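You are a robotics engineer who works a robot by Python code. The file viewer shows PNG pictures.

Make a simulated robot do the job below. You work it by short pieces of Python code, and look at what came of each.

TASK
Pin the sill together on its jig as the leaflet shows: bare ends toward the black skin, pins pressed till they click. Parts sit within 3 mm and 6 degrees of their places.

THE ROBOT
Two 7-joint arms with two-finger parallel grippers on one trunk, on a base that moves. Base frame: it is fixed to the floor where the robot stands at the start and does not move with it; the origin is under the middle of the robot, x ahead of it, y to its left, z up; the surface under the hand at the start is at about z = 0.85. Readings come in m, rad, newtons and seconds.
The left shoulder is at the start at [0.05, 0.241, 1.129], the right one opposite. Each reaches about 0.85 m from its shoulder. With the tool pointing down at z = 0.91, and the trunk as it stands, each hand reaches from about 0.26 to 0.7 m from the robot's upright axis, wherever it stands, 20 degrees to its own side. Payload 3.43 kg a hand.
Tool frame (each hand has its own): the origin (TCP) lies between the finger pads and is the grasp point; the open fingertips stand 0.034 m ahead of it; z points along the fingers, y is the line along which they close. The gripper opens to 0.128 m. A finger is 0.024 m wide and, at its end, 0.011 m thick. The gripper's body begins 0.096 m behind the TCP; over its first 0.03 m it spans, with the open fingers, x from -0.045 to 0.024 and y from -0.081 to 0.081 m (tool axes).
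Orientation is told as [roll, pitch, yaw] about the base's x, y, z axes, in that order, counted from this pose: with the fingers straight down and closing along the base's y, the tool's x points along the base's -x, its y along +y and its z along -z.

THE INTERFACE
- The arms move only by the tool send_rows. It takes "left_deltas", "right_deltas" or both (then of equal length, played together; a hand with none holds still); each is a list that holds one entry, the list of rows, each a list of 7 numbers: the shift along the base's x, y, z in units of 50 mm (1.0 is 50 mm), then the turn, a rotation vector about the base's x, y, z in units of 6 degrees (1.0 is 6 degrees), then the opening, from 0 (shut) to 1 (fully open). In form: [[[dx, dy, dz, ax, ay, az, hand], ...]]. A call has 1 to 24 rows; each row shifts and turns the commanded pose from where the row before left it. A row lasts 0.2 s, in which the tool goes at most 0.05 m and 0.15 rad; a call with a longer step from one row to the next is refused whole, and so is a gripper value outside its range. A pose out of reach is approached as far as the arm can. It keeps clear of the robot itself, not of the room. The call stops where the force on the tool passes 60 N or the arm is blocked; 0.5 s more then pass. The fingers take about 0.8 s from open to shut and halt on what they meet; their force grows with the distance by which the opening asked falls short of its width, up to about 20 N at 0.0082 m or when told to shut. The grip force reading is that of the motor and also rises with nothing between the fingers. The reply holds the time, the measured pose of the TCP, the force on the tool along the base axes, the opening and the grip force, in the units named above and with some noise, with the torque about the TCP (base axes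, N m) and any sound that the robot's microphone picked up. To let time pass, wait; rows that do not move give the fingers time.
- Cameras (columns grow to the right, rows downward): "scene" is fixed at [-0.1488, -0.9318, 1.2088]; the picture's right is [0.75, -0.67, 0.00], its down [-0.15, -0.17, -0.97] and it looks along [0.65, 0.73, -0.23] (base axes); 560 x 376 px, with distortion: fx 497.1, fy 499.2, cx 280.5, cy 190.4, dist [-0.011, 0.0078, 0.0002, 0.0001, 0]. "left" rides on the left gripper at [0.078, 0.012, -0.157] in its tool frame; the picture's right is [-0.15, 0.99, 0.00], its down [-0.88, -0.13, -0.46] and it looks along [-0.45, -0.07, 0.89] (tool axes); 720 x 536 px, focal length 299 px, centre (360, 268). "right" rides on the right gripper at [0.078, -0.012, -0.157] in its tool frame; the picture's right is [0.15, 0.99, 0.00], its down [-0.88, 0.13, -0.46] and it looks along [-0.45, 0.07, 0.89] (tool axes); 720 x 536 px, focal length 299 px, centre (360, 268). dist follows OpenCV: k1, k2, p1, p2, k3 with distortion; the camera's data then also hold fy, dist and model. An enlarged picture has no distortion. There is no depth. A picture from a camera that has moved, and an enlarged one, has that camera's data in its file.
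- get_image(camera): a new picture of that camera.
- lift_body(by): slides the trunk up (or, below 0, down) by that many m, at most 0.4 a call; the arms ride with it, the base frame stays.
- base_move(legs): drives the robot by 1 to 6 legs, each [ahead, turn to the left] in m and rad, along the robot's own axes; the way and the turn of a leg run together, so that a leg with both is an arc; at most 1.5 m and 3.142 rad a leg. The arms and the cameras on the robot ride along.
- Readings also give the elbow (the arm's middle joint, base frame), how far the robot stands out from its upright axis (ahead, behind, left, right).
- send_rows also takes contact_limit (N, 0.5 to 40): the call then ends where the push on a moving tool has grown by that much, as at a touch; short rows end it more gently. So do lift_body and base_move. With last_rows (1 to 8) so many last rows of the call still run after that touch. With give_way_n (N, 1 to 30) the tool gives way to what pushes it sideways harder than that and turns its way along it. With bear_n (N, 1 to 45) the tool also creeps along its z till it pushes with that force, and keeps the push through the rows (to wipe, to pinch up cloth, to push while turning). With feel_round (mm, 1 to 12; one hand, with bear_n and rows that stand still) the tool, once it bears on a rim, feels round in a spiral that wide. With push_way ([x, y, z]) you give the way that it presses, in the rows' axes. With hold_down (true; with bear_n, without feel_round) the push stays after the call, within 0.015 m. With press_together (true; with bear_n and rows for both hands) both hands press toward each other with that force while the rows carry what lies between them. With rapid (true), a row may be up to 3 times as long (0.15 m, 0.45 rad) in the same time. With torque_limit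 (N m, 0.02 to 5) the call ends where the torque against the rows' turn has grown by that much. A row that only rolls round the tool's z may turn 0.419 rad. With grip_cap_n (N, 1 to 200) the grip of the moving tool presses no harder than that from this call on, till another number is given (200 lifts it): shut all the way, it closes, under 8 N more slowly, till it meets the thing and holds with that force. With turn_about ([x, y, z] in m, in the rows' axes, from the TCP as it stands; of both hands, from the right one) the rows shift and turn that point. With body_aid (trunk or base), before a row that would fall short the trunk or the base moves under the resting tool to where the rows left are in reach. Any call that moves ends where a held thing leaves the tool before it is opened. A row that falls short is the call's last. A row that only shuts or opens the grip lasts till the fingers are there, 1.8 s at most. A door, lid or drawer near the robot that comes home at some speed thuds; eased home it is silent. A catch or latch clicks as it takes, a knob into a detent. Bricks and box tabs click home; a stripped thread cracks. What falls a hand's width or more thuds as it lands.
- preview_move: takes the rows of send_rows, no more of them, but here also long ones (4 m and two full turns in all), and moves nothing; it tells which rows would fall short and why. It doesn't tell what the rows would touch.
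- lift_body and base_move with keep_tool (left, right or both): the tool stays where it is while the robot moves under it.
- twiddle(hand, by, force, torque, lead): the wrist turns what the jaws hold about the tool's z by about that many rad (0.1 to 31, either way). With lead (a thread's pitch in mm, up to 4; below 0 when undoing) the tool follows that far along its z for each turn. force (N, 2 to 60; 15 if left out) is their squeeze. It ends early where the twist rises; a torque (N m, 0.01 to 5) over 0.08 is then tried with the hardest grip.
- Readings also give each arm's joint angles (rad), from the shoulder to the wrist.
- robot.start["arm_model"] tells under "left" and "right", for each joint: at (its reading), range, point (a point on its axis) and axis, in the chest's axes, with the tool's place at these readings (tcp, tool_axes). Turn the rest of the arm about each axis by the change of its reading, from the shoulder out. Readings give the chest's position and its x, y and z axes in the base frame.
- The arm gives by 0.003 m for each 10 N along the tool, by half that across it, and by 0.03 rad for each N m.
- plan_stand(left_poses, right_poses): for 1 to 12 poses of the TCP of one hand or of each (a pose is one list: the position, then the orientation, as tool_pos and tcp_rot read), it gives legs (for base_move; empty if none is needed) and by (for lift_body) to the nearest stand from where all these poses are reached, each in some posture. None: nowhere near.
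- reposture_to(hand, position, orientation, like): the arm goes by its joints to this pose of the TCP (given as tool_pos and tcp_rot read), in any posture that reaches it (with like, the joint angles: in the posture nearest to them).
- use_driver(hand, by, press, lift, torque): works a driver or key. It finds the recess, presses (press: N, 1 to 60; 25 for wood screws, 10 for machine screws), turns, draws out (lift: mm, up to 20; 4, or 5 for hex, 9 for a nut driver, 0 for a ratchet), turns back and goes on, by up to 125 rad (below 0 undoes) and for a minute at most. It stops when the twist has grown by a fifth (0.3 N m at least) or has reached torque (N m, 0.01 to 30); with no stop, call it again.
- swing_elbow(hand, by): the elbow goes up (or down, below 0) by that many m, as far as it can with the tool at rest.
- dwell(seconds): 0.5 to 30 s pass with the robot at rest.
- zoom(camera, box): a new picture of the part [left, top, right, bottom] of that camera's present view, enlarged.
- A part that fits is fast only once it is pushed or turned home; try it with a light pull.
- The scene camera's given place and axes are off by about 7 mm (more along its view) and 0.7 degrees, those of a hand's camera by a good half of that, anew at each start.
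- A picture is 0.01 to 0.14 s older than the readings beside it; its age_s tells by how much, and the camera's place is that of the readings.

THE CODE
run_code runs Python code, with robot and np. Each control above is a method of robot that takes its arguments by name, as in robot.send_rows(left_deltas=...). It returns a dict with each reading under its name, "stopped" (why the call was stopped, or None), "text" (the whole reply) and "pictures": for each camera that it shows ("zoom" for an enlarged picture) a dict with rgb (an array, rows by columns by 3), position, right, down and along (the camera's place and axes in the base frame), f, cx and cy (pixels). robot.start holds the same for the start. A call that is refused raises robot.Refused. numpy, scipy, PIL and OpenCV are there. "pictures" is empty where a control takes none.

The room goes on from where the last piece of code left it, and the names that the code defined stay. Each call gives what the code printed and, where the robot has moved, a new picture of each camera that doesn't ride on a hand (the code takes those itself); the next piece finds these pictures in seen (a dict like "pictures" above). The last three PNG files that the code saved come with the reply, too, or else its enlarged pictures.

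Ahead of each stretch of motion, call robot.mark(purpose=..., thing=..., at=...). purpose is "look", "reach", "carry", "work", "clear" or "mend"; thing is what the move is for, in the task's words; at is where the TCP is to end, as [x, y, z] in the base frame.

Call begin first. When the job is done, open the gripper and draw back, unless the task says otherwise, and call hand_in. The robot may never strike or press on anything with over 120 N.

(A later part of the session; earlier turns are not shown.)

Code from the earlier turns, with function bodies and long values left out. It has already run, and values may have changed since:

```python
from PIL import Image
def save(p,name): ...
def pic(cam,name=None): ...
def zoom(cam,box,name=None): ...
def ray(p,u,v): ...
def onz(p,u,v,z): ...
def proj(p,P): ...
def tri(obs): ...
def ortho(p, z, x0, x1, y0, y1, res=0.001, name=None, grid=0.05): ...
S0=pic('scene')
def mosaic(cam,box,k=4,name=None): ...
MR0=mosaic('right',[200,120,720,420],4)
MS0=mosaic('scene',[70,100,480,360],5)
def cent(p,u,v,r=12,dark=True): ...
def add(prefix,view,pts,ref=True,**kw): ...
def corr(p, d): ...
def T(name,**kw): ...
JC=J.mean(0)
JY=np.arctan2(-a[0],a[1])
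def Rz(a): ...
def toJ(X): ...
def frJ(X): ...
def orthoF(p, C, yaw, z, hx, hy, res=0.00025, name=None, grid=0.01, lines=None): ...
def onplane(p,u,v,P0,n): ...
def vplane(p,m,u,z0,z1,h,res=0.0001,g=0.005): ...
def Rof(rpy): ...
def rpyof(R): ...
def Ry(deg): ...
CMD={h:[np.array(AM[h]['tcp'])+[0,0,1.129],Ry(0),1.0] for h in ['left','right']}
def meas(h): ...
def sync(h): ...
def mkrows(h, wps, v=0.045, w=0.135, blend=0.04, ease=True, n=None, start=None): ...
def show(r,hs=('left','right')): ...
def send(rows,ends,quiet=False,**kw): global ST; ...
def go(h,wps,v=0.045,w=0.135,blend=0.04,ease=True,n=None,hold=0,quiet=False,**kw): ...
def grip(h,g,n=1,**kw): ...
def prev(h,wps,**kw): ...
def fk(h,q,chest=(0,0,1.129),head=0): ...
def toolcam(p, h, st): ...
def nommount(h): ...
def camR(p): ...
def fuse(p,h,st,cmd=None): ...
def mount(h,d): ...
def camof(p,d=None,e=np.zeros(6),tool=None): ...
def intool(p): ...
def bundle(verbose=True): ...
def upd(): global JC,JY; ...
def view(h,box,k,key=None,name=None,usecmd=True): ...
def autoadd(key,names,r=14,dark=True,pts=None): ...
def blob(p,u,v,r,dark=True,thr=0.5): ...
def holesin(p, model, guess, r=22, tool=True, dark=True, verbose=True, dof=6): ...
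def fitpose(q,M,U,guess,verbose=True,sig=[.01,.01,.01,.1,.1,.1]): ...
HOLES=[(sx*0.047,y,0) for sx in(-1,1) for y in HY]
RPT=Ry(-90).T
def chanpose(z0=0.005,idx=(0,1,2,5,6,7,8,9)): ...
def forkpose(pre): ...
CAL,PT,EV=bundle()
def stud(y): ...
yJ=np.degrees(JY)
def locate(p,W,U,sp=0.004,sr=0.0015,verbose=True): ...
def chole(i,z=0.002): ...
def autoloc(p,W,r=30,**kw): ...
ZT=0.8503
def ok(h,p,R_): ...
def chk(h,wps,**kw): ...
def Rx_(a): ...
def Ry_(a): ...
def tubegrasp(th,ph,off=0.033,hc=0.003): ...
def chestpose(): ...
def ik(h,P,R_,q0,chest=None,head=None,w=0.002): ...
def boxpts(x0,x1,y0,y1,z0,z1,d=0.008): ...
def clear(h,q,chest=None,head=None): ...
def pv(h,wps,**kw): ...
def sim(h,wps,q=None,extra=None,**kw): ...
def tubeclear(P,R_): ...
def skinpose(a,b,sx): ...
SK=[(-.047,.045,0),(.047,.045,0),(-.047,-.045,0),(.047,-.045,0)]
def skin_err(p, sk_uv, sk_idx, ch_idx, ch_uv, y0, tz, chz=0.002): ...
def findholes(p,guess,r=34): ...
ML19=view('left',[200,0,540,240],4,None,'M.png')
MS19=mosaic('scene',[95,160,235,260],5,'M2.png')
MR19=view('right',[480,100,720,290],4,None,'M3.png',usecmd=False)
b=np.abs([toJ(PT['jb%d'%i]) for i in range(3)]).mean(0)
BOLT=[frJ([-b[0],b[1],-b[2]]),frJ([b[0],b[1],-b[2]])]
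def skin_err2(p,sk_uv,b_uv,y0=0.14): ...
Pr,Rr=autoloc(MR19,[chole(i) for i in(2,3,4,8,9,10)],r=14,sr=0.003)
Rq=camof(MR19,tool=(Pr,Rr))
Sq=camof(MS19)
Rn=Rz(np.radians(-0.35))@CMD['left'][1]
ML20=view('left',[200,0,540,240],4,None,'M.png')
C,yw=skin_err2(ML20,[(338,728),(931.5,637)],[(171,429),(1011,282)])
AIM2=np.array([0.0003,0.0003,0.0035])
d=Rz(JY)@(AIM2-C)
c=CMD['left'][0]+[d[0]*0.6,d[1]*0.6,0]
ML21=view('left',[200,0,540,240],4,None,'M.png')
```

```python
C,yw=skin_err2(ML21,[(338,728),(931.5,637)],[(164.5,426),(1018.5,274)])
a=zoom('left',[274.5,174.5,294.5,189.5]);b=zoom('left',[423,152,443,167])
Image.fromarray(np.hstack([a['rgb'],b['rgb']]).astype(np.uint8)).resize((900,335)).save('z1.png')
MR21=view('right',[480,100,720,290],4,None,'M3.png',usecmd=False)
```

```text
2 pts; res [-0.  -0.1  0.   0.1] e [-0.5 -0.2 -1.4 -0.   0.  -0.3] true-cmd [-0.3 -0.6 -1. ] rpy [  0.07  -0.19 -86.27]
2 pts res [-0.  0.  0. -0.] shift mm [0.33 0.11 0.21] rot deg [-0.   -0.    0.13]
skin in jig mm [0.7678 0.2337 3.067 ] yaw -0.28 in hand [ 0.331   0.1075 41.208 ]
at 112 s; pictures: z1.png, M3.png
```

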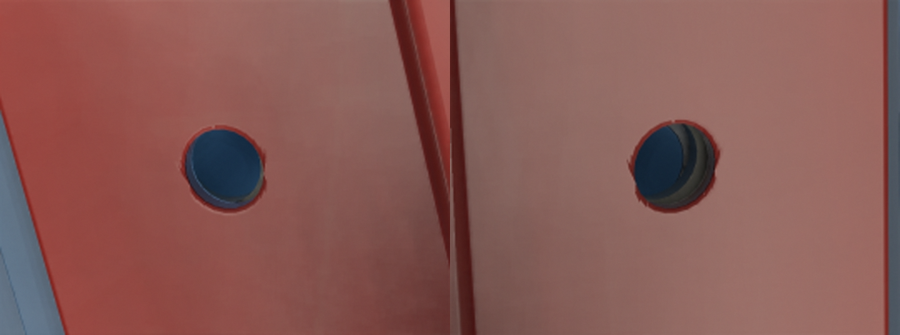

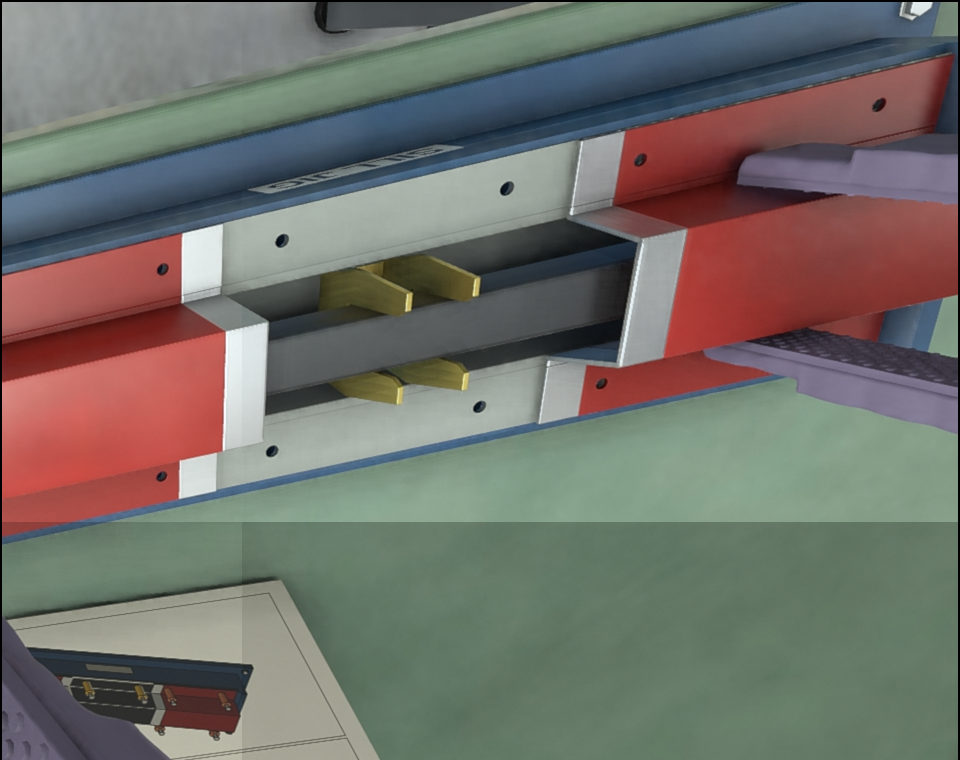

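```python
R0c=camof(MR0,e=EV['R0'])
b2=onz(R0c,1908,993,0.8524);b1=onz(R0c,1756,983,0.8524);dd=b2-b1;k3=np.degrees(np.arctan2(-dd[0],dd[1]));K3=PT['bh0']+Rz(np.radians(k3))@[0.047,0.045,0];print(K3,k3)
S0c=camof(MS0);print('other stand top',onplane(S0c,452,38,[0.665,0,0],[1,0,0]),'foot',onz(S0c,598,411,ZT+.003),onz(S0c,372,395,ZT))
c=CMD['left'][0];CMD['left'][2]=0.6
wp=[([c[0],c[1],1.0],None,0.6),([K3[0],K3[1],0.985],Ry(k3-90)),([K3[0],K3[1],0.955],)]
chk('left',wp+[([K3[0],K3[1],0.892],)],blend=0.03)
robot.mark(purpose='clear',thing='second red skin',at=[c[0],c[1],1.0])
r=grip('left',0.6)
robot.mark(purpose='reach',thing='black skin',at=[K3[0],K3[1],0.893])
r=go('left',wp,blend=0.03)
ML22=view('left',[220,60,520,370],3,None,'M.png')
```

```text
[0.7347 0.3846 0.8529] 3.9444865873994193
other stand top [0.665  0.5556 1.1149] foot [0.7562 0.5424 0.8533] [0.6723 0.7143 0.8503]
left pos [0.3732 0.0559 0.9463] rpy [  0.11  -0.06 -86.29] F [0.4, 0.1, 0.2] T [0.0, 0.02, 0.0] open 0.0764 grip 0.2 err mm [ 0.4 -0.5  0.8]
   t: 112.4 | left_mean force: [-0.05, 0.31, -1.25] | right_mean force: [-0.16, 0.23, 0.05] | left joints allow a turn about the tool's z of: [3.316, -2.443] | stops so far: 1 | stopped: None
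left pos [0.7348 0.3858 0.9545] rpy [ -0.11  -0.29 -85.94] F [0.9, -0.3, -0.4] T [0.04, -0.02, 0.0] open 0.0764 grip 0.0 err mm [ 0.1  1.2 -0.5]
   t: 115.9 | left joints allow a turn about the tool's z of: [1.571, -4.363] | stops so far: 1 | stopped: None
at 116 s; pictures: scene, M.png
```

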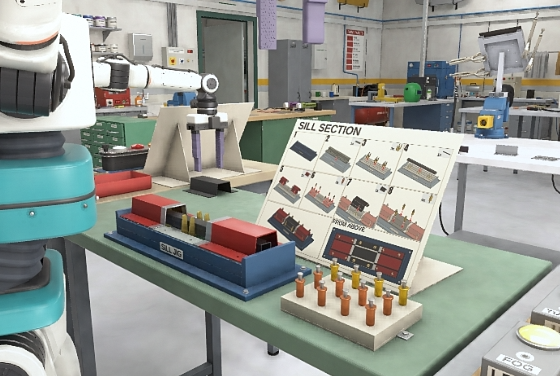

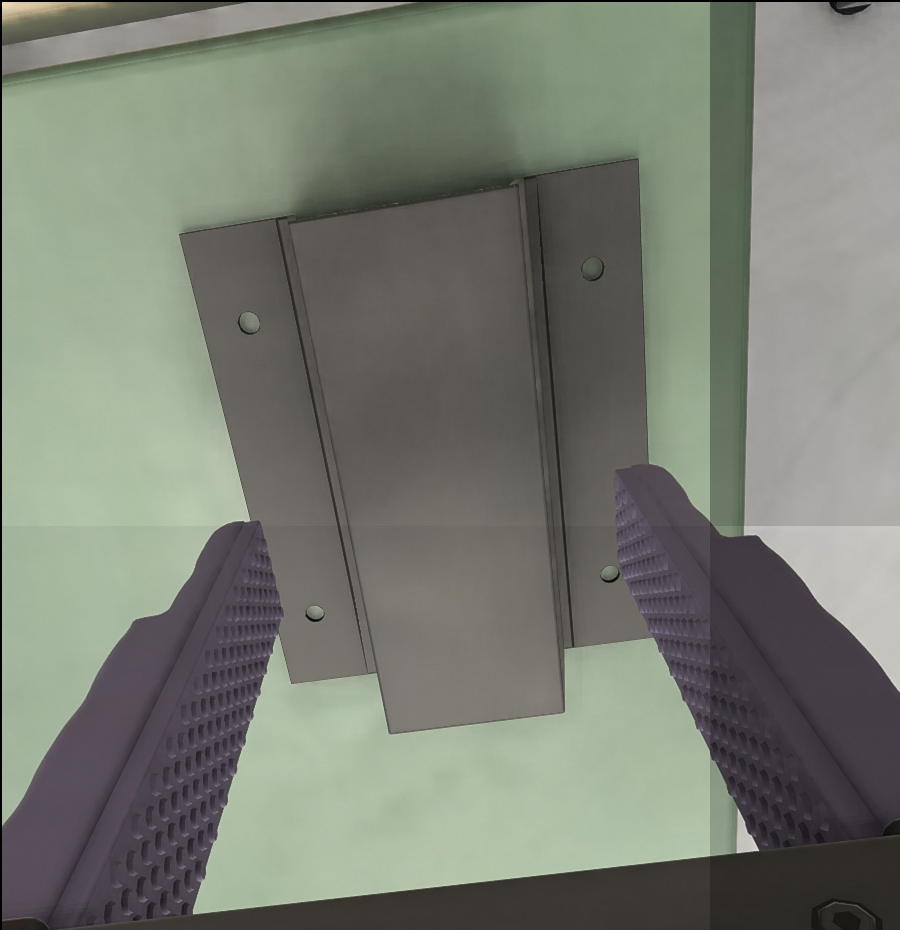

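```python
q=intool(ML22)
t,Rk=fitpose(q,SK,[(249,322.5),(592.5,268.5),(315,612.7),(609.5,573.7)],(np.array([0,0,0.102]),RPT),sig=[.01,.01,.01,.004,.004,.1]);print(t*1000)
print('corners',[np.round(Rk.T@(onplane(q,*uv,t,Rk[:,2])-t)*1000,1) for uv in[(179.5,234),(638.5,158.5),(291,683),(650,638)]])
c=CMD['left'][0];Rc=CMD['left'][1]
tg=c+Rc@t+[0,0,0.034+0.0065];print(tg)
r=go('left',[([tg[0],tg[1],0.925],),(tg,)],v=0.022,blend=0.01)
r=grip('left',0.0)
ML23=view('left',[220,100,520,240],4,None,'M.png')
wp=[([tg[0],tg[1],0.97],),([0.541,0.15,1.01],Ry(yJ-90-18.3))]
chk('left',wp)
robot.mark(purpose='carry',thing='black skin',at=[0.43,0.30,1.01])
r=go('left',wp,v=0.04)
r=robot.base_move(legs=[[-0.04,0.32]]);ST=r;sync('left');sync('right');show(r);print(r['robot x, y, heading'],r['chest position'])
```

```text
4 pts res [ 0.1 -0.   0.   0.2 -0.3  0.2  0.2 -0.3] shift mm [-0.45  1.35  1.39] rot deg [-0.09 -0.    0.08]
[ -0.4525   1.3468 103.389 ]
corners [array([-59.9,  69.5,   0. ]), array([60.1, 69.5,  0. ]), array([-60. , -69.5,   0. ]), array([ 58.8, -69.9,   0. ])]
[0.7361 0.3842 0.8921]
left pos [0.7366 0.3859 0.8921] rpy [  0.    -0.17 -85.94] F [1.1, -0.2, 0.2] T [-0.04, -0.03, 0.01] open 0.0764 grip 0.0 err mm [ 0.5  1.7 -0. ]
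   t: 117.3 | left joints allow a turn about the tool's z of: [1.571, -4.363] | stops so far: 1 | stopped: None
left pos [0.7363 0.3861 0.8921] rpy [ -0.11  -0.17 -85.94] F [-1.4, 0.9, 0.0] T [0.03, -0.12, -0.02] open 0.0598 grip 19.9 err mm [ 0.2  1.9 -0. ]
   t: 118.4 | left_mean force: [-0.36, -0.24, 0.54] | right_mean force: [0.16, 0.08, 0.02] | left joints allow a turn about the tool's z of: [1.571, -4.363] | stops so far: 1 | stopped: None
left pos [0.5405 0.1485 1.0084] rpy [   0.29    0.06 -104.45] F [-0.5, -0.1, -3.6] T [0.04, -0.04, 0.0] open 0.0597 grip 19.7 err mm [-0.5 -1.5 -1.6]
   t: 121.1 | left joints allow a turn about the tool's z of: [2.269, -3.665] | stops so far: 1 | stopped: None
left pos [0.4282 0.2977 1.0084] rpy [  0.     0.   -86.06] F [-0.2, 0.0, -4.4] T [0.01, 0.04, 0.0] open 0.0597 grip 20.2 err mm [0. 0. 0.]
right pos [ 0.3903 -0.3457  1.2831] rpy [0.   0.23 0.23] F [-0.2, 0.3, -0.6] T [0.03, -0.02, 0.01] open 0.128 grip 0.1 err mm [0. 0. 0.]
   t: 122.6 | stops so far: 1 | stopped: None
[0.0169, 0.0045, 0.005] [0.0205, 0.0043, 1.2162]
at 123 s; pictures: scene, M.png
```

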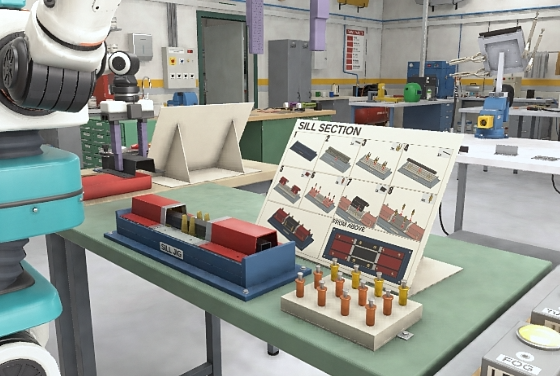

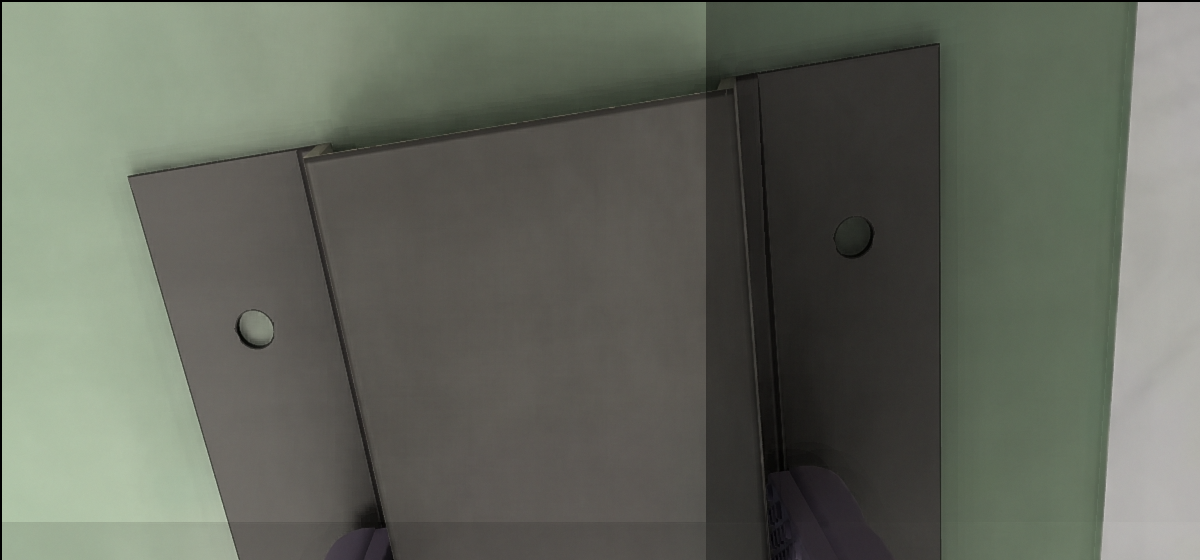

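```python
for n in sorted(PT):
    if n[0]=='p':print(n,PT[n])
zs=zoom('scene',[350,290,395,335]);zs['cam']='scene';Sq=camof(zs)
X=PT['pa0'];dv=X-Sq['position'];u=np.array([dv[1],-dv[0],0]);u/=np.linalg.norm(u)
im=vplane(Sq,X,u,0.865,0.92,0.016,0.0001,g=0.002)
zr=zoom('right',[365,300,445,360]);
Image.fromarray(im).save('z1.png')
z=zoom('scene',[420,190,442,206],'z2.png')
p=pic('right','z3.png')
```

```text
pa0 [ 0.3685 -0.547   0.912 ]
pa1 [ 0.3655 -0.5029  0.9123]
pa2 [ 0.3625 -0.4592  0.9123]
pa3 [ 0.3596 -0.4153  0.9124]
pb0 [ 0.4122 -0.5439  0.9122]
pb1 [ 0.4093 -0.5     0.9122]
pb2 [ 0.4064 -0.4562  0.9122]
pb3 [ 0.4034 -0.4126  0.9121]
pc0 [ 0.4562 -0.541   0.9122]
pc1 [ 0.4535 -0.4968  0.9123]
pc2 [ 0.4501 -0.4532  0.9121]
pc3 [ 0.4471 -0.4095  0.9121]
at 123 s; pictures: z1.png, z2.png, z3.png
```

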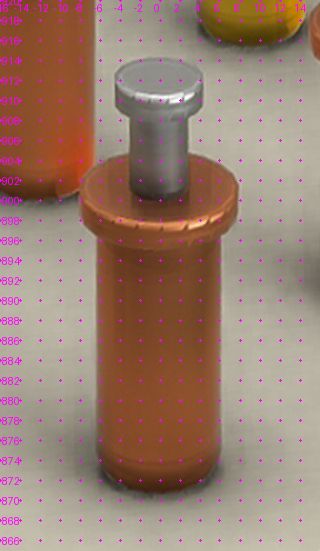

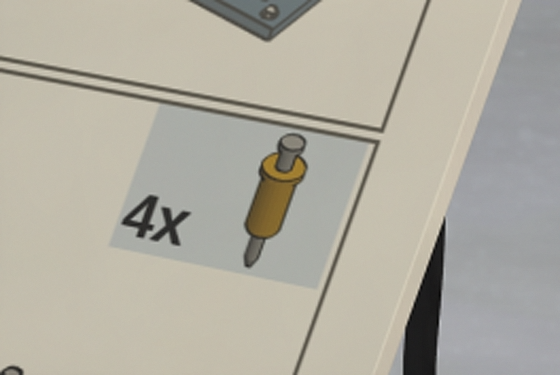

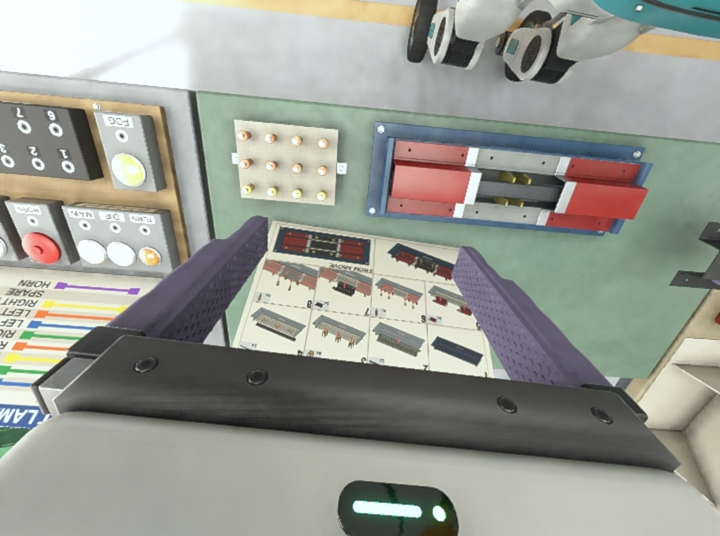

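```python
CMD['right'][2]=1.0
ZG=0.873+0.005+0.034
def pinwp(n):return np.array([PT[n][0],PT[n][1],ZG])
def holewp(i,dz=0):return frJ(np.array(HOLES[i])+[0.0003,0.0003,0.0035+0.005+0.034+dz])
for n,i in[('pa3',11),('pa0',5),('pb0',0),('pc0',6),('pb3',10),('pa1',4)]:
    g=pinwp(n);h=holewp(i)
    print(n,i,end=' ');pv('right',[(g+[0,0,0.06],Ry(yJ),0.2),(g,),(g+[0,0,0.1],),(h+[0,0,0.07],),(h,)],blend=0.01)
q=sim('right',[(pinwp('pa3')+[0,0,0.06],Ry(yJ),0.2)],v=0.08)
Image.new('RGB',(8,8)).save('n.png')
```

```text
pa3 11 every row is in reach
pa0 5 right hand would fall short: row 7, 8, 9, 10, 19, 20, 21, 22, 23, 24 (row 7: joint 7 at its end (1 is at the shoulder); short by 0.05 m and 0.0 rad; another posture of the arm reaches the last pose; with body_aid the robot looks for a place from which the rows are in reach)
pb0 0 right hand would fall short: row 9, 10 (row 9: joint 7 at its end (1 is at the shoulder); short by 0.023 m and 0.0 rad; another posture of the arm reaches the last pose; with body_aid the robot looks for a place from which the rows are in reach)
pc0 6 right hand would fall short: row 9, 10 (row 9: joint 1, 7 at its end (1 is at the shoulder); short by 0.025 m and 0.017 rad; another posture of the arm reaches the last pose; with body_aid the robot looks for a place from which the rows are in reach)
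pb3 10 right hand would fall short: row 20, 21, 22, 23, 24 (row 20: joint 1, 2 at its end (1 is at the shoulder); short by 0.036 m and 0.0 rad; another posture of the arm reaches the last pose; with body_aid the robot looks for a place from which the rows are in reach)
pa1 4 right hand would fall short: row 21, 22, 23, 24 (row 21: joint 1, 2 at its end (1 is at the shoulder); short by 0.042 m and 0.0 rad; another posture of the arm reaches the last pose; with body_aid the robot looks for a place from which the rows are in reach)
[ 0.387 -0.352  1.253] [-0.16  2.26  0.56  1.69 -0.83  1.77 -2.69] 0.0 [0.29, 0.426, 0.518, 0.411] 
[ 0.381 -0.366  1.194] [-0.14  2.13  0.49  1.85 -0.94  1.68 -2.66] 0.0 [0.265, 0.384, 0.518, 0.369] 
[ 0.375 -0.381  1.128] [-0.14  1.99  0.38  1.98 -1.1   1.6  -2.65] 0.0 [0.237, 0.344, 0.518, 0.329] 
[ 0.368 -0.395  1.061] [-0.13  1.84  0.25  2.07 -1.28  1.55 -2.65] 0.0 [0.209, 0.311, 0.518, 0.296] 
[ 0.362 -0.409  1.002] [-0.11  1.66  0.13  2.1  -1.48  1.55 -2.66] 0.0 [0.184, 0.287, 0.512, 0.272] 
[ 0.36  -0.415  0.972] [-0.16  1.52  0.17  2.1  -1.61  1.6  -2.69] 0.0 [0.171, 0.274, 0.496, 0.259]
at 123 s; pictures: scene, n.png
```

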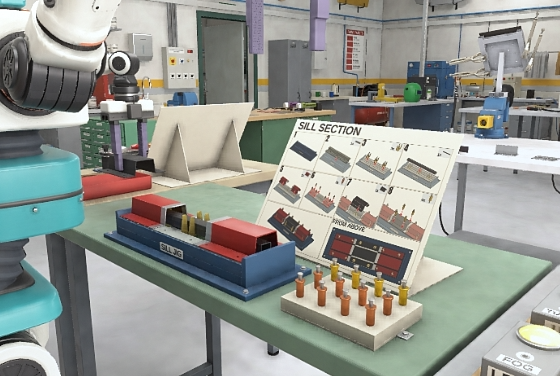

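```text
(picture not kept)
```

```python
q0=np.array(ST['right_joint angles']);H0=pinwp('pa3')+[0,0,0.11]
cands={}
for nm,seed in[('shoulder',[1.8,0.7,-1.8,2.0,-1.4,1.3,-2.6]),('full',[1.8,0.7,-1.8,2.0,1.7,-1.3,0.5])]:
    q,e=ik('right',H0,Ry(yJ),np.array(seed));cands[nm]=q;print(nm,np.round(q,2),round(e,4),fk('right',q,*chestpose())[0][3])
    for s_ in np.linspace(0,1,9):
        qq=q0+(q-q0)*s_;pts,Rt=fk('right',qq,*chestpose());print('   ',np.round(pts[-1],3),np.round(pts[3],3),np.round(Rt[:,2],2),[float(x) for x in clear('right',qq)])
    for tgt_,yw in[(pinwp('pa0'),yJ),(pinwp('pc0'),yJ),(holewp(0),yJ),(holewp(6),yJ),(holewp(5),yJ),(holewp(11),yJ)]:
        qq,e=ik('right',tgt_,Ry(yw),q);print('  ->',np.round(qq,2),round(e,4))
Image.new('RGB',(8,8)).save('n.png')
```

```text
shoulder [ 1.87  1.57 -1.73  2.09 -1.5   1.7  -2.69] 0.0 [ 0.092  -0.5467  1.2191]
    [ 0.39  -0.345  1.284] [ 0.125 -0.454  1.432] [-0. -0. -1.] [0.303, 0.449, 0.518, 0.434]
    [ 0.362 -0.419  1.27 ] [ 0.073 -0.477  1.413] [ 0.04 -0.02 -1.  ] [0.313, 0.461, 0.518, 0.446]
    [ 0.332 -0.472  1.237] [ 0.034 -0.498  1.381] [ 0.05  0.   -1.  ] [0.318, 0.459, 0.518, 0.444]
    [ 0.311 -0.501  1.19 ] [ 0.011 -0.515  1.34 ] [ 0.05  0.05 -1.  ] [0.312, 0.443, 0.518, 0.428]
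    [ 0.304 -0.506  1.139] [ 0.004 -0.529  1.298] [ 0.04  0.1  -0.99] [0.294, 0.415, 0.518, 0.4]
    [ 0.31  -0.493  1.093] [ 0.013 -0.539  1.26 ] [ 0.02  0.13 -0.99] [0.268, 0.381, 0.518, 0.366]
    [ 0.325 -0.467  1.057] [ 0.034 -0.545  1.233] [ 0.    0.13 -0.99] [0.241, 0.346, 0.518, 0.331]
    [ 0.343 -0.439  1.034] [ 0.062 -0.547  1.218] [-0.01  0.09 -1.  ] [0.218, 0.317, 0.518, 0.302]
    [ 0.36  -0.415  1.022] [ 0.092 -0.547  1.219] [-0. -0. -1.] [0.196, 0.299, 0.503, 0.284]
  -> [ 0.09  1.72 -0.45  1.76 -1.57  1.2  -2.97] 0.1077
  -> [ 1.87  1.33 -2.16  1.49 -1.57  1.26 -2.97] 0.1276
  -> [ 1.66  1.24 -1.82  2.32 -1.66  1.43 -2.13] 0.0
  -> [ 1.64  1.03 -1.77  1.96 -1.6   1.42 -2.28] 0.0
  -> [ 1.55 -0.07 -1.67  1.76 -1.61  1.47 -1.38] 0.0
  -> [ 1.57 -0.08 -1.69  1.43 -1.56  1.46 -1.7 ] 0.0
full [ 1.87  1.57 -1.73  2.09  1.64 -1.7   0.46] 0.0 [ 0.0921 -0.5467  1.2192]
    [ 0.39  -0.345  1.284] [ 0.125 -0.454  1.432] [-0. -0. -1.] [0.303, 0.449, 0.518, 0.434]
    [ 0.427 -0.308  1.308] [ 0.073 -0.477  1.413] [ 0.32  0.45 -0.84] [0.281, 0.461, 0.518, 0.446]
    [ 0.469 -0.316  1.379] [ 0.034 -0.498  1.381] [ 0.63  0.67 -0.39] [0.292, 0.459, 0.518, 0.444]
    [ 0.501 -0.391  1.442] [ 0.011 -0.515  1.34 ] [0.85 0.52 0.07] [0.341, 0.442, 0.518, 0.427]
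    [ 0.522 -0.5    1.43 ] [ 0.004 -0.529  1.298] [0.96 0.12 0.24] [0.31, 0.415, 0.518, 0.4]
    [ 0.537 -0.571  1.33 ] [ 0.013 -0.539  1.26 ] [ 0.98 -0.2   0.01] [0.208, 0.381, 0.518, 0.366]
    [ 0.528 -0.559  1.187] [ 0.034 -0.545  1.233] [ 0.86 -0.26 -0.44] [0.122, 0.346, 0.518, 0.331]
    [ 0.47  -0.484  1.07 ] [ 0.062 -0.547  1.218] [ 0.53 -0.1  -0.84] [0.117, 0.317, 0.518, 0.302]
    [ 0.36  -0.415  1.022] [ 0.092 -0.547  1.219] [-0. -0. -1.] [0.196, 0.299, 0.503, 0.284]
  -> [ 1.71  1.63 -1.92  1.69  1.54 -1.37  0.  ] 0.0
  -> [ 1.61  1.33 -1.85  1.38  1.63 -1.34 -0.02] 0.0
  -> [ 1.66  1.24 -1.82  2.32  1.48 -1.43  1.01] 0.0
  -> [ 1.64  1.03 -1.77  1.96  1.55 -1.42  0.87] 0.0
  -> [ 1.55 -0.07 -1.68  1.76  1.53 -1.47  1.76] 0.0
  -> [ 1.57 -0.08 -1.69  1.43  1.58 -1.46  1.44] 0.0
at 123 s; pictures: n.png
```

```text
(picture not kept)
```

```python
g=pinwp('pa3');H0=g+[0,0,0.10]
qq,e=ik('right',H0,Ry(0),cands['shoulder']);print(qq)
robot.mark(purpose='reach',thing='first orange pin',at=list(g))
r=robot.reposture_to(hand='right',position=[float(x) for x in H0],orientation=[0.,0.,0.],like=[float(x) for x in qq]);ST=r
CMD['right']=[H0.copy(),Ry(0),1.0];show(r,['right']);print(r['right_joint angles'],r['right_elbow'],r['chest position'])
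MR24=view('right',[150,60,720,370],3,'R24','M.png')
```

```text
[ 1.8556  1.5738 -1.7452  2.0902 -1.5166  1.6671 -2.6199]
right pos [ 0.3601 -0.414   1.0116] rpy [-0.06  0.23 -0.11] F [0.0, 0.0, -0.2] T [-0.02, 0.0, -0.02] open 0.128 grip 0.0 err mm [ 0.5  1.3 -0.4]
   t: 126.8 | stops so far: 1 | stopped: None
[1.255, 1.567, -1.134, 2.082, -1.51, 1.681, -2.618] [0.0913, -0.5439, 1.2143] [0.0203, 0.0042, 1.2128]
at 127 s; pictures: scene, M.png
```

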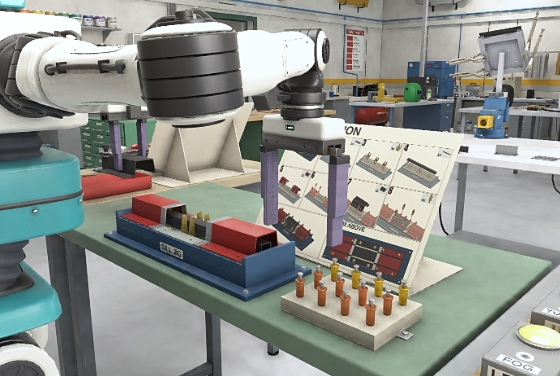

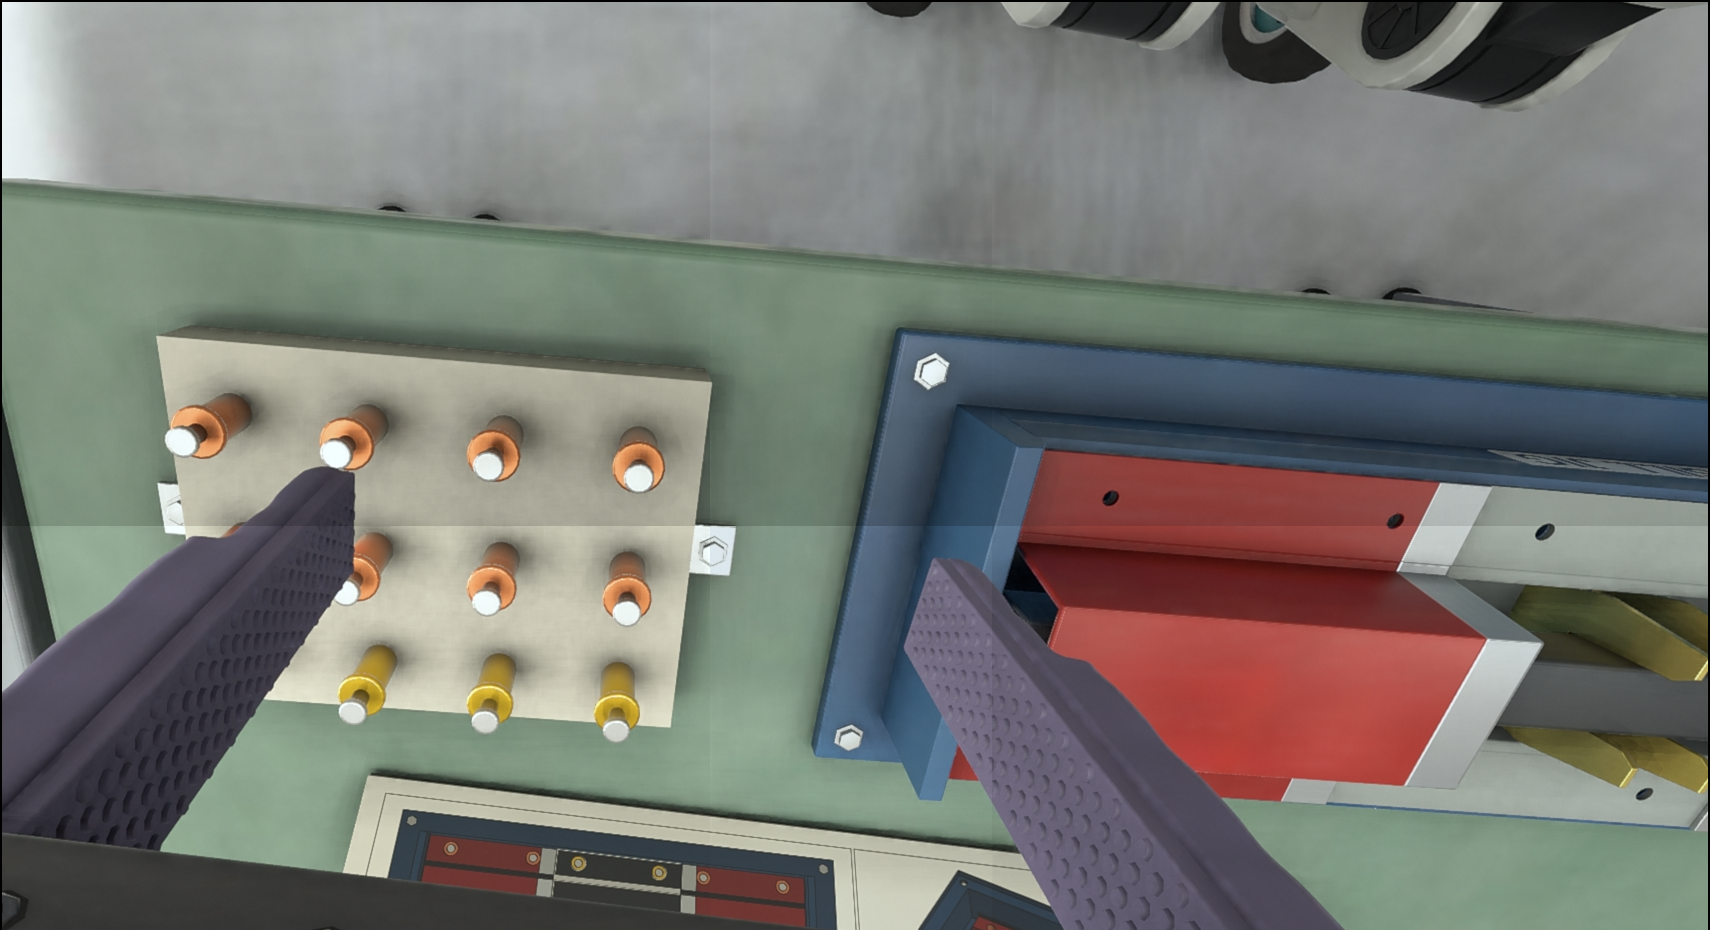

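```python
add('pa','R24',[(181,441),(335,453),(487.5,466),(638.5,478)],False);add('pb','R24',[None,None,(486,603),(626,612)],False);add('pc','R24',[None,(352,712),(484.5,721),(616,731)],False)
add('jb','R24',[(933,372),(850,739)],False)
JC0,JY0=JC.copy(),JY
CAL,PT,EV=bundle();upd();print(JC-JC0)
for n in sorted(PT):
    if n[0]=='p':print(n,PT[n])
q=camof(MR24,e=EV['R24']);print([np.round(toJ(onz(q,*uv,JC[2]+z))*1000,1) for uv,z in[((1110.5,498),.0035),((1395.5,521),.0035),((1545,531.5),.002),((1644.5,794),.002)]])
Image.new('RGB',(8,8)).save('n.png')
```

```text
rms 0.2910260641895307 1.1860518900319903 finger [-0.0004 -0.0005  0.001 ] ft res [-0.2275  1.6455  0.5986 -0.571  -0.8037  1.7246 -0.5085 -1.6925  0.1133 -1.8087 -0.1447  2.2734 -0.2496 -0.6464  0.1122 -0.4345]
{'left': array([-0.0055,  0.0004,  0.0045, -0.0019,  0.0021, -0.0006]), 'right': array([-0.0026, -0.0016,  0.0019,  0.0066, -0.    , -0.0043]), 'scene': array([-0.0017, -0.0007, -0.0071,  0.0048,  0.0068,  0.0009])}
{'L0': array([ 0. ,  0. , -0.1, -0.2, -0.4, -0.6]), 'R0': array([ 0.2,  0.1,  0.2, -0.5, -0.1, -0. ]), 'S0': array([-0.,  0.,  0.,  0.,  0., -0.]), 'L1': array([ 0.3, -0.1, -0.4, -0.3,  0.3,  0.2]), 'L2': array([ 0. , -0.1,  0.4,  0.3, -0.8,  1.2]), 'L3': array([-0.1,  0.2,  0. ,  0.1,  0.1, -0.1]), 'R3': array([ 0.2, -0. ,  0.2,  0.6, -0.1, -0.3]), 'S3': array([-0.,  0.,  0.,  0., -0., -0.]), 'L5': array([-0.4, -0. ,  0.1, -0.1,  0.3, -0.6]), 'L8': array([-0., -0., -0.,  0.,  0.,  0.]), 'R24': array([-0.1, -0.1, -0.4, -0.1,  0.4,  0.4])}
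jig [ 0.3814 -0.0839  0.9003] 3.8752426292726883 0.36978032005039224 [0.8999 0.9005 0.9002 0.9006]
[0.0001 0.     0.0001]
pa0 [ 0.3686 -0.5468  0.9122]
pa1 [ 0.3655 -0.5028  0.9124]
pa2 [ 0.3626 -0.459   0.9125]
pa3 [ 0.3596 -0.4152  0.9125]
pb0 [ 0.4123 -0.5437  0.9124]
pb1 [ 0.4094 -0.4998  0.9124]
pb2 [ 0.4065 -0.456   0.9124]
pb3 [ 0.4034 -0.4124  0.9122]
pc0 [ 0.4563 -0.5407  0.9124]
pc1 [ 0.4534 -0.4968  0.9124]
pc2 [ 0.4502 -0.4531  0.9123]
pc3 [ 0.4473 -0.4093  0.9124]
[array([ -46.9, -184.6,    3.5]), array([-46.9, -94.6,   3.5]), array([-47. , -45.2,   2. ]), array([46.9, 44.4,  2. ])]
at 127 s; pictures: n.png
```

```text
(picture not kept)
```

```python
g=pinwp('pa3')
CMD['right'][2]=0.2
r=go('right',[([g[0],g[1],0.955],Ry(0),0.2)],v=0.016)
assert r['right_opening']<0.03
r=go('right',[(g,)],v=0.015)
r=grip('right',0.0)
print(r['right_joint angles'])
zr=zoom('right',[315,195,405,262],'z1.png');zs=zoom('scene',[270,240,340,320],'z2.png')
```

```text
right pos [ 0.3606 -0.4143  0.9559] rpy [-0.06  0.11  0.  ] F [-0.2, 0.7, 0.5] T [0.02, 0.01, 0.0] open 0.025 grip 0.1 err mm [1.  0.9 0.9]
   t: 128.3 | right joints allow a turn about the tool's z of: [5.585, -0.349] | stops so far: 1 | stopped: None
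right pos [ 0.3597 -0.4139  0.912 ] rpy [-0.06  0.11 -0.11] F [-0.1, 0.0, -0.2] T [-0.02, 0.02, 0.05] open 0.025 grip 0.2 err mm [0.1 1.3 0. ]
   t: 129.7 | right joints allow a turn about the tool's z of: [5.585, -0.349] | stops so far: 1 | stopped: None
right pos [ 0.3598 -0.4147  0.9122] rpy [-0.06  0.11  0.  ] F [-0.3, 0.1, 1.1] T [0.01, -0.02, -0.03] open 0.0145 grip 19.7 err mm [0.2 0.5 0.2]
   t: 130.5 | left_mean force: [-0.13, 0.07, -3.92] | right_mean force: [-0.06, 0.02, 0.58] | right joints allow a turn about the tool's z of: [5.585, -0.349] | stops so far: 1 | stopped: None
[1.059, 1.55, -1.278, 2.066, -1.684, 1.388, -2.609]
at 131 s; pictures: scene, z1.png, z2.png
```

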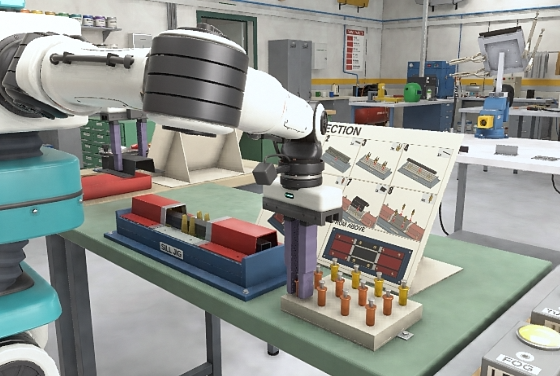

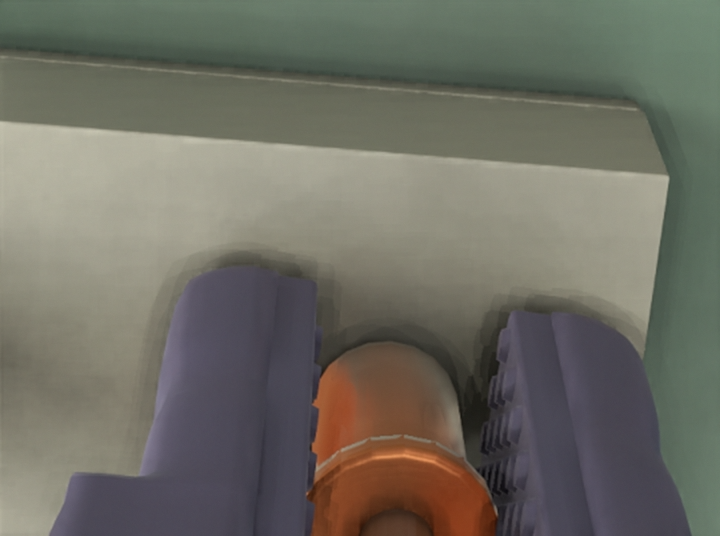

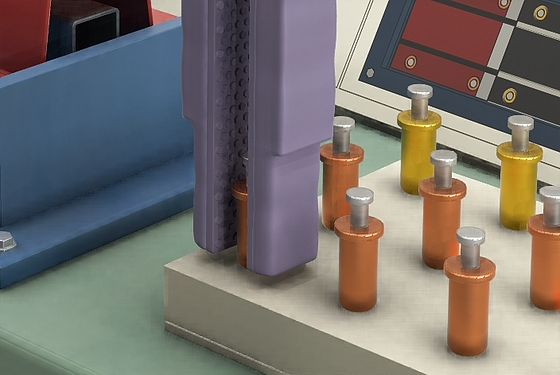

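```python
def shole(i):return frJ(np.array(HOLES[i])+[0.0001,0.0003,0.0035])
h=shole(1);c=CMD['right'][0]
wp=[([c[0],c[1],0.95],),([c[0],c[1],1.005],),([h[0],h[1],1.005],Ry(yJ)),([h[0],h[1],0.968],)]
chk('right',wp+[([h[0],h[1],0.94],)],blend=0.03)
robot.mark(purpose='carry',thing='first orange pin',at=[h[0],h[1],0.943])
r=go('right',wp,v=0.035,blend=0.03);print(r['right_joint angles'])
MRp=view('right',[200,130,520,330],4,None,'M.png')
u,v=proj(camof(dict(S0,cam='scene')),h+[0,0,0.025]);ZS=zoom('scene',[u-45,v-30,u+45,v+30],'z2.png');ZS['cam']='scene'
```

```text
right pos [ 0.3412 -0.1809  0.9667] rpy [-0.06 -0.11  3.84] F [-0.1, 0.2, 0.5] T [0.01, 0.01, 0.0] open 0.0145 grip 19.7 err mm [ 0.2  0.7 -1.3]
   t: 133.3 | right joints allow a turn about the tool's z of: [4.887, -1.047] | stops so far: 1 | stopped: None
[1.243, 0.909, -1.25, 2.337, -1.677, 1.749, -1.82]
at 133 s; pictures: scene, M.png, z2.png
```

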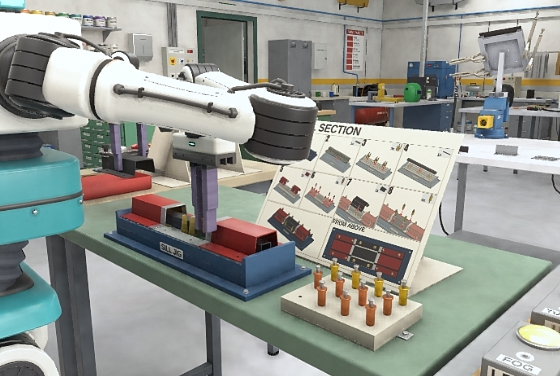

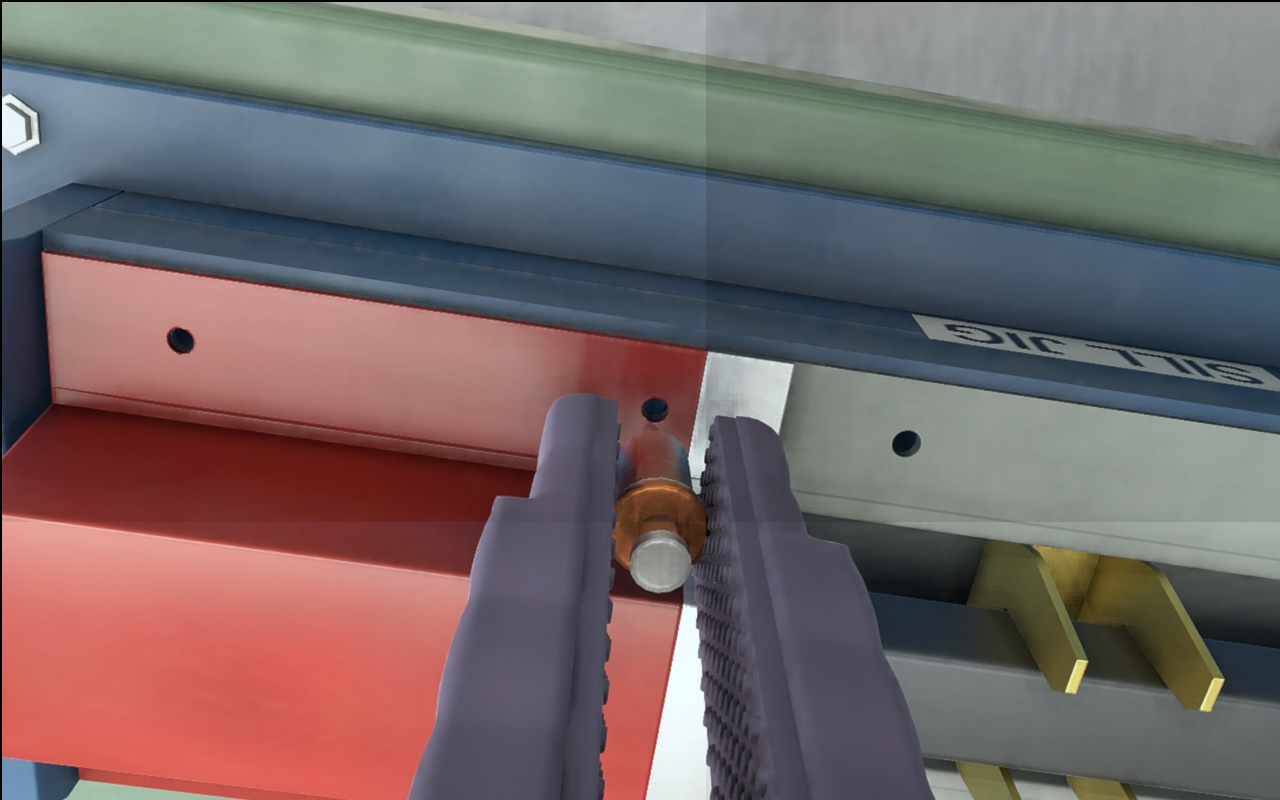

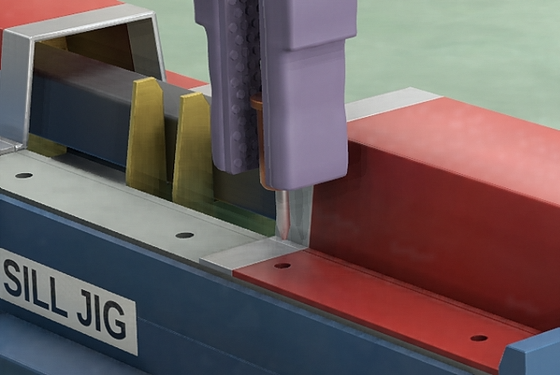

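```python
ZR=zoom('right',[333,222,393,282],'z1.png');fuse(ZR,'right',ST,CMD['right'][0])
u,v=proj(camof(dict(S0,cam='scene')),h+[0,0,0.015]);ZS=zoom('scene',[u-22,v-15,u+22,v+15],'z2.png');ZS['cam']='scene'
P,R_=locate(MRp,[shole(0),shole(1),frJ(np.array(HOLES[2])+[0.0002,0.0002,0.002])],[(180.5,340),(655,410),(906.5,443.5)],sr=0.002)
print({k:ZR[k] for k in['f','cx','cy']})
```

```text
3 pts; res [-0.1  0.3  0.2 -0.6 -0.1  0.3] e [ 0.2 -0.3 -0.4 -0.2 -0.   0.2] true-cmd [ 0.3  0.1 -1.2] rpy [-0.02 -0.07  3.76]
{'f': 2672.4, 'cx': 333.2, 'cy': 410.9}
at 133 s; pictures: z1.png, z2.png
```

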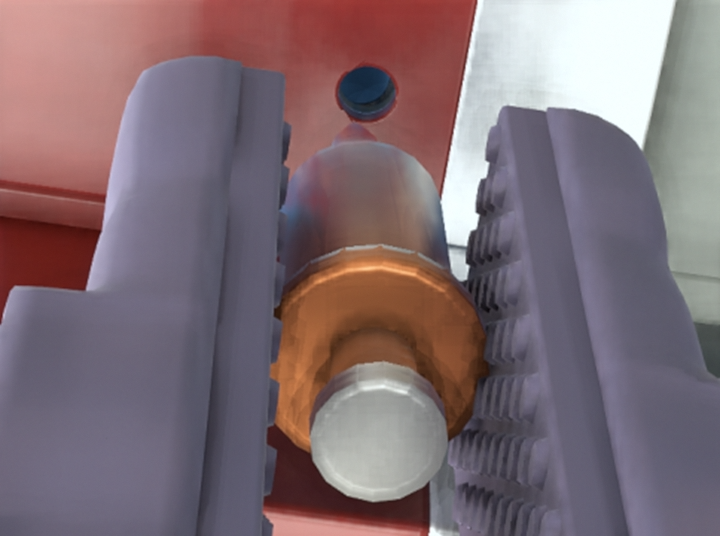

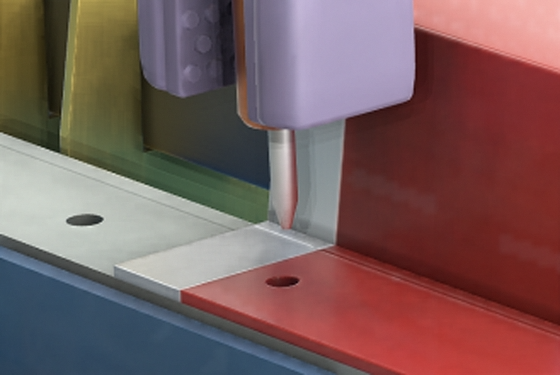

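```python
Rq=camof(ZR,tool=(P,R_));Sq=camof(ZS)
tip,e=tri([(Rq,357,128),(Sq,287,228)]);hh,e2=tri([(Rq,367.5,93),(Sq,282.5,281.5)])
print('tip-hole',(tip-hh)*1000,e,e2,'hole',toJ(hh)*1000,'tip in tool',R_.T@(tip-P)*1000)
q=intool(ZR);print('head',onz(q,379,439,-0.0003)*1000,'collar',onz(q,381,361,0.011)*1000)
Image.new('RGB',(8,8)).save('n.png')
```

```text
tip-hole [ 0.2953 -1.0006  8.5626] [array([-0.9,  1.2]), array([-0.8,  0.3])] [array([ 0.2, -0.2]), array([ 0.1, -0. ])] hole [-46.9459 -94.665    3.7121] tip in tool [ 0.2275 -1.0449 54.2634]
head [-0.3269  0.2374 -0.3   ] collar [-0.0971  0.4923 11.    ]
at 133 s; pictures: n.png
```

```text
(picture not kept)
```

```python
d=hh-tip;c=CMD['right'][0]+[d[0]*0.8,d[1]*0.8,0]
robot.mark(purpose='work',thing='first orange pin',at=[c[0],c[1],c[2]+d[2]-0.015])
r=go('right',[(c+[0,0,d[2]+0.003],),(c+[0,0,d[2]-0.0165],)],v=0.003,blend=0.002,contact_limit=6)
print(r['text'])
ZR=zoom('right',[333,222,393,282],'z1.png');ZS=zoom('scene',[u-22,v-15,u+22,v+15],'z2.png')
```

```text
right pos [ 0.3414 -0.1809  0.9474] rpy [-0.06 -0.11  3.84] F [-0.3, 0.4, -2.3] T [-0.01, 0.02, 0.01] open 0.0145 grip 20.1 err mm [0. 0. 0.]
   t: 135.8 | right joints allow a turn about the tool's z of: [4.887, -1.047] | stops so far: 1 | stopped in row 10 (right hand): the force on the tool changed by as much as was asked; the commanded pose now lies on the row's line, as far along as the tool got | stopped: stopped in row 10 (right hand): the force on the tool changed by as much as was asked; the commanded pose now lies on the row's line, as far along as the tool got
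t: 135.8
left_tool_pos: [0.4271, 0.2992, 1.0083]
left_tcp_rot: [0.002, 0.0, -1.502]
left_ft_force: [0.5, -0.1, -3.4]
left_wrist_torque: [-0.01, -0.01, -0.04]
left_opening: 0.0597
left_grasp_force: 20.7
left_joint angles: [1.785, 1.119, -1.719, 2.0, 1.672, -1.571, -0.63]
left_elbow: [0.2178, 0.5151, 1.2431]
right_tool_pos: [0.3414, -0.1809, 0.9474]
right_tcp_rot: [-0.001, -0.002, 0.067]
right_ft_force: [-0.3, 0.4, -2.3]
right_wrist_torque: [-0.01, 0.02, 0.01]
right_opening: 0.0145
right_grasp_force: 20.1
right_joint angles: [1.199, 0.911, -1.281, 2.332, -1.744, 1.717, -1.831]
right_elbow: [0.2664, -0.4671, 1.1458]
right joints allow a turn about the tool's z of: [4.887, -1.047]
trunk travel left (down, up): [-0.383, 0.018]
robot x, y, heading: [0.0167, 0.0047, 0.007]
stands out: [0.475, 0.28, 0.576, 0.539]
chest position: [0.0199, 0.0045, 1.2121]
chest axes: [[1.0, 0.0031, -0.0003], [-0.0031, 1.0, -0.0001], [0.0003, 0.0001, 1.0]]
stops so far: 1
stopped in row 10 (right hand): the force on the tool changed by as much as was asked; the commanded pose now lies on the row's line, as far along as the tool got
at 136 s; pictures: scene, z1.png, z2.png
```

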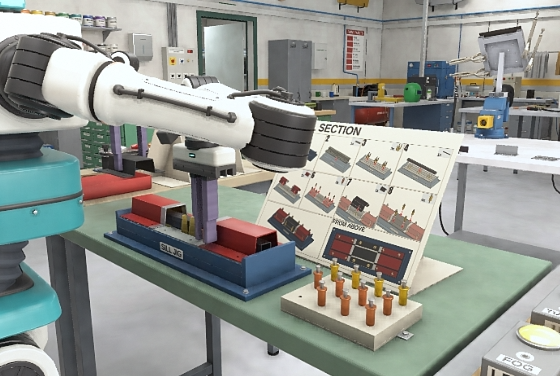

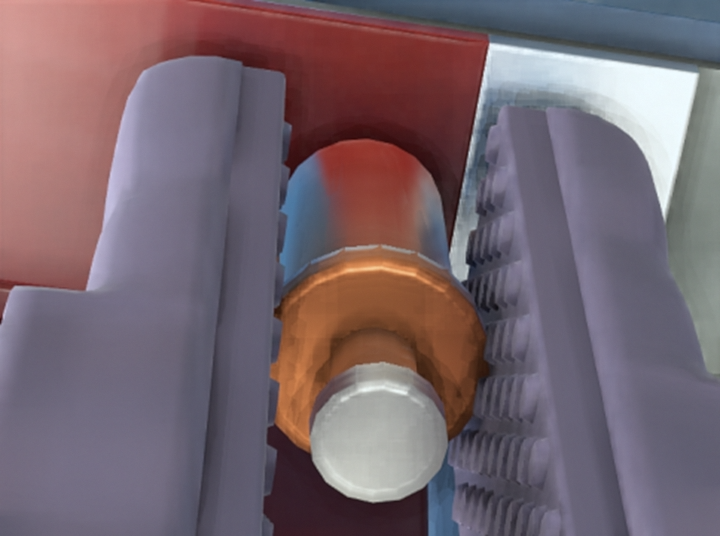

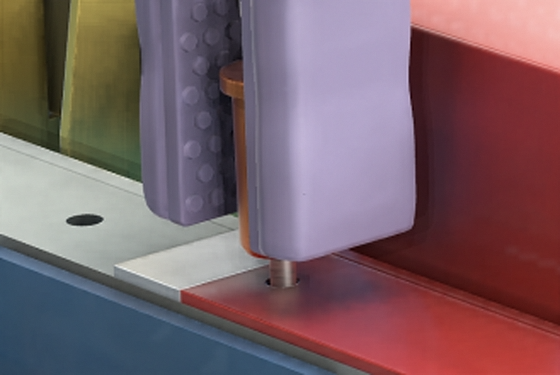

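```python
c=CMD['right'][0].copy();CMD['right'][1]=Ry(yJ)
r=go('right',[(c-[0,0,0.012],)],v=0.002,ease=False,contact_limit=22)
ZR=zoom('right',[333,222,393,282],'z1.png');ZS=zoom('scene',[u-22,v-15,u+22,v+15],'z2.png')
```

```text
right pos [ 0.3414 -0.1798  0.9415] rpy [ 0.   -0.4   3.84] F [0.3, -1.2, 9.8] T [-0.03, -0.03, 0.01] open 0.0149 grip 19.5 err mm [0.  1.1 6.1]
   t: 137.6 | right joints allow a turn about the tool's z of: [4.887, -1.047] | heard: snap | stops so far: 1 | stopped: None
at 138 s; pictures: scene, z1.png, z2.png
```

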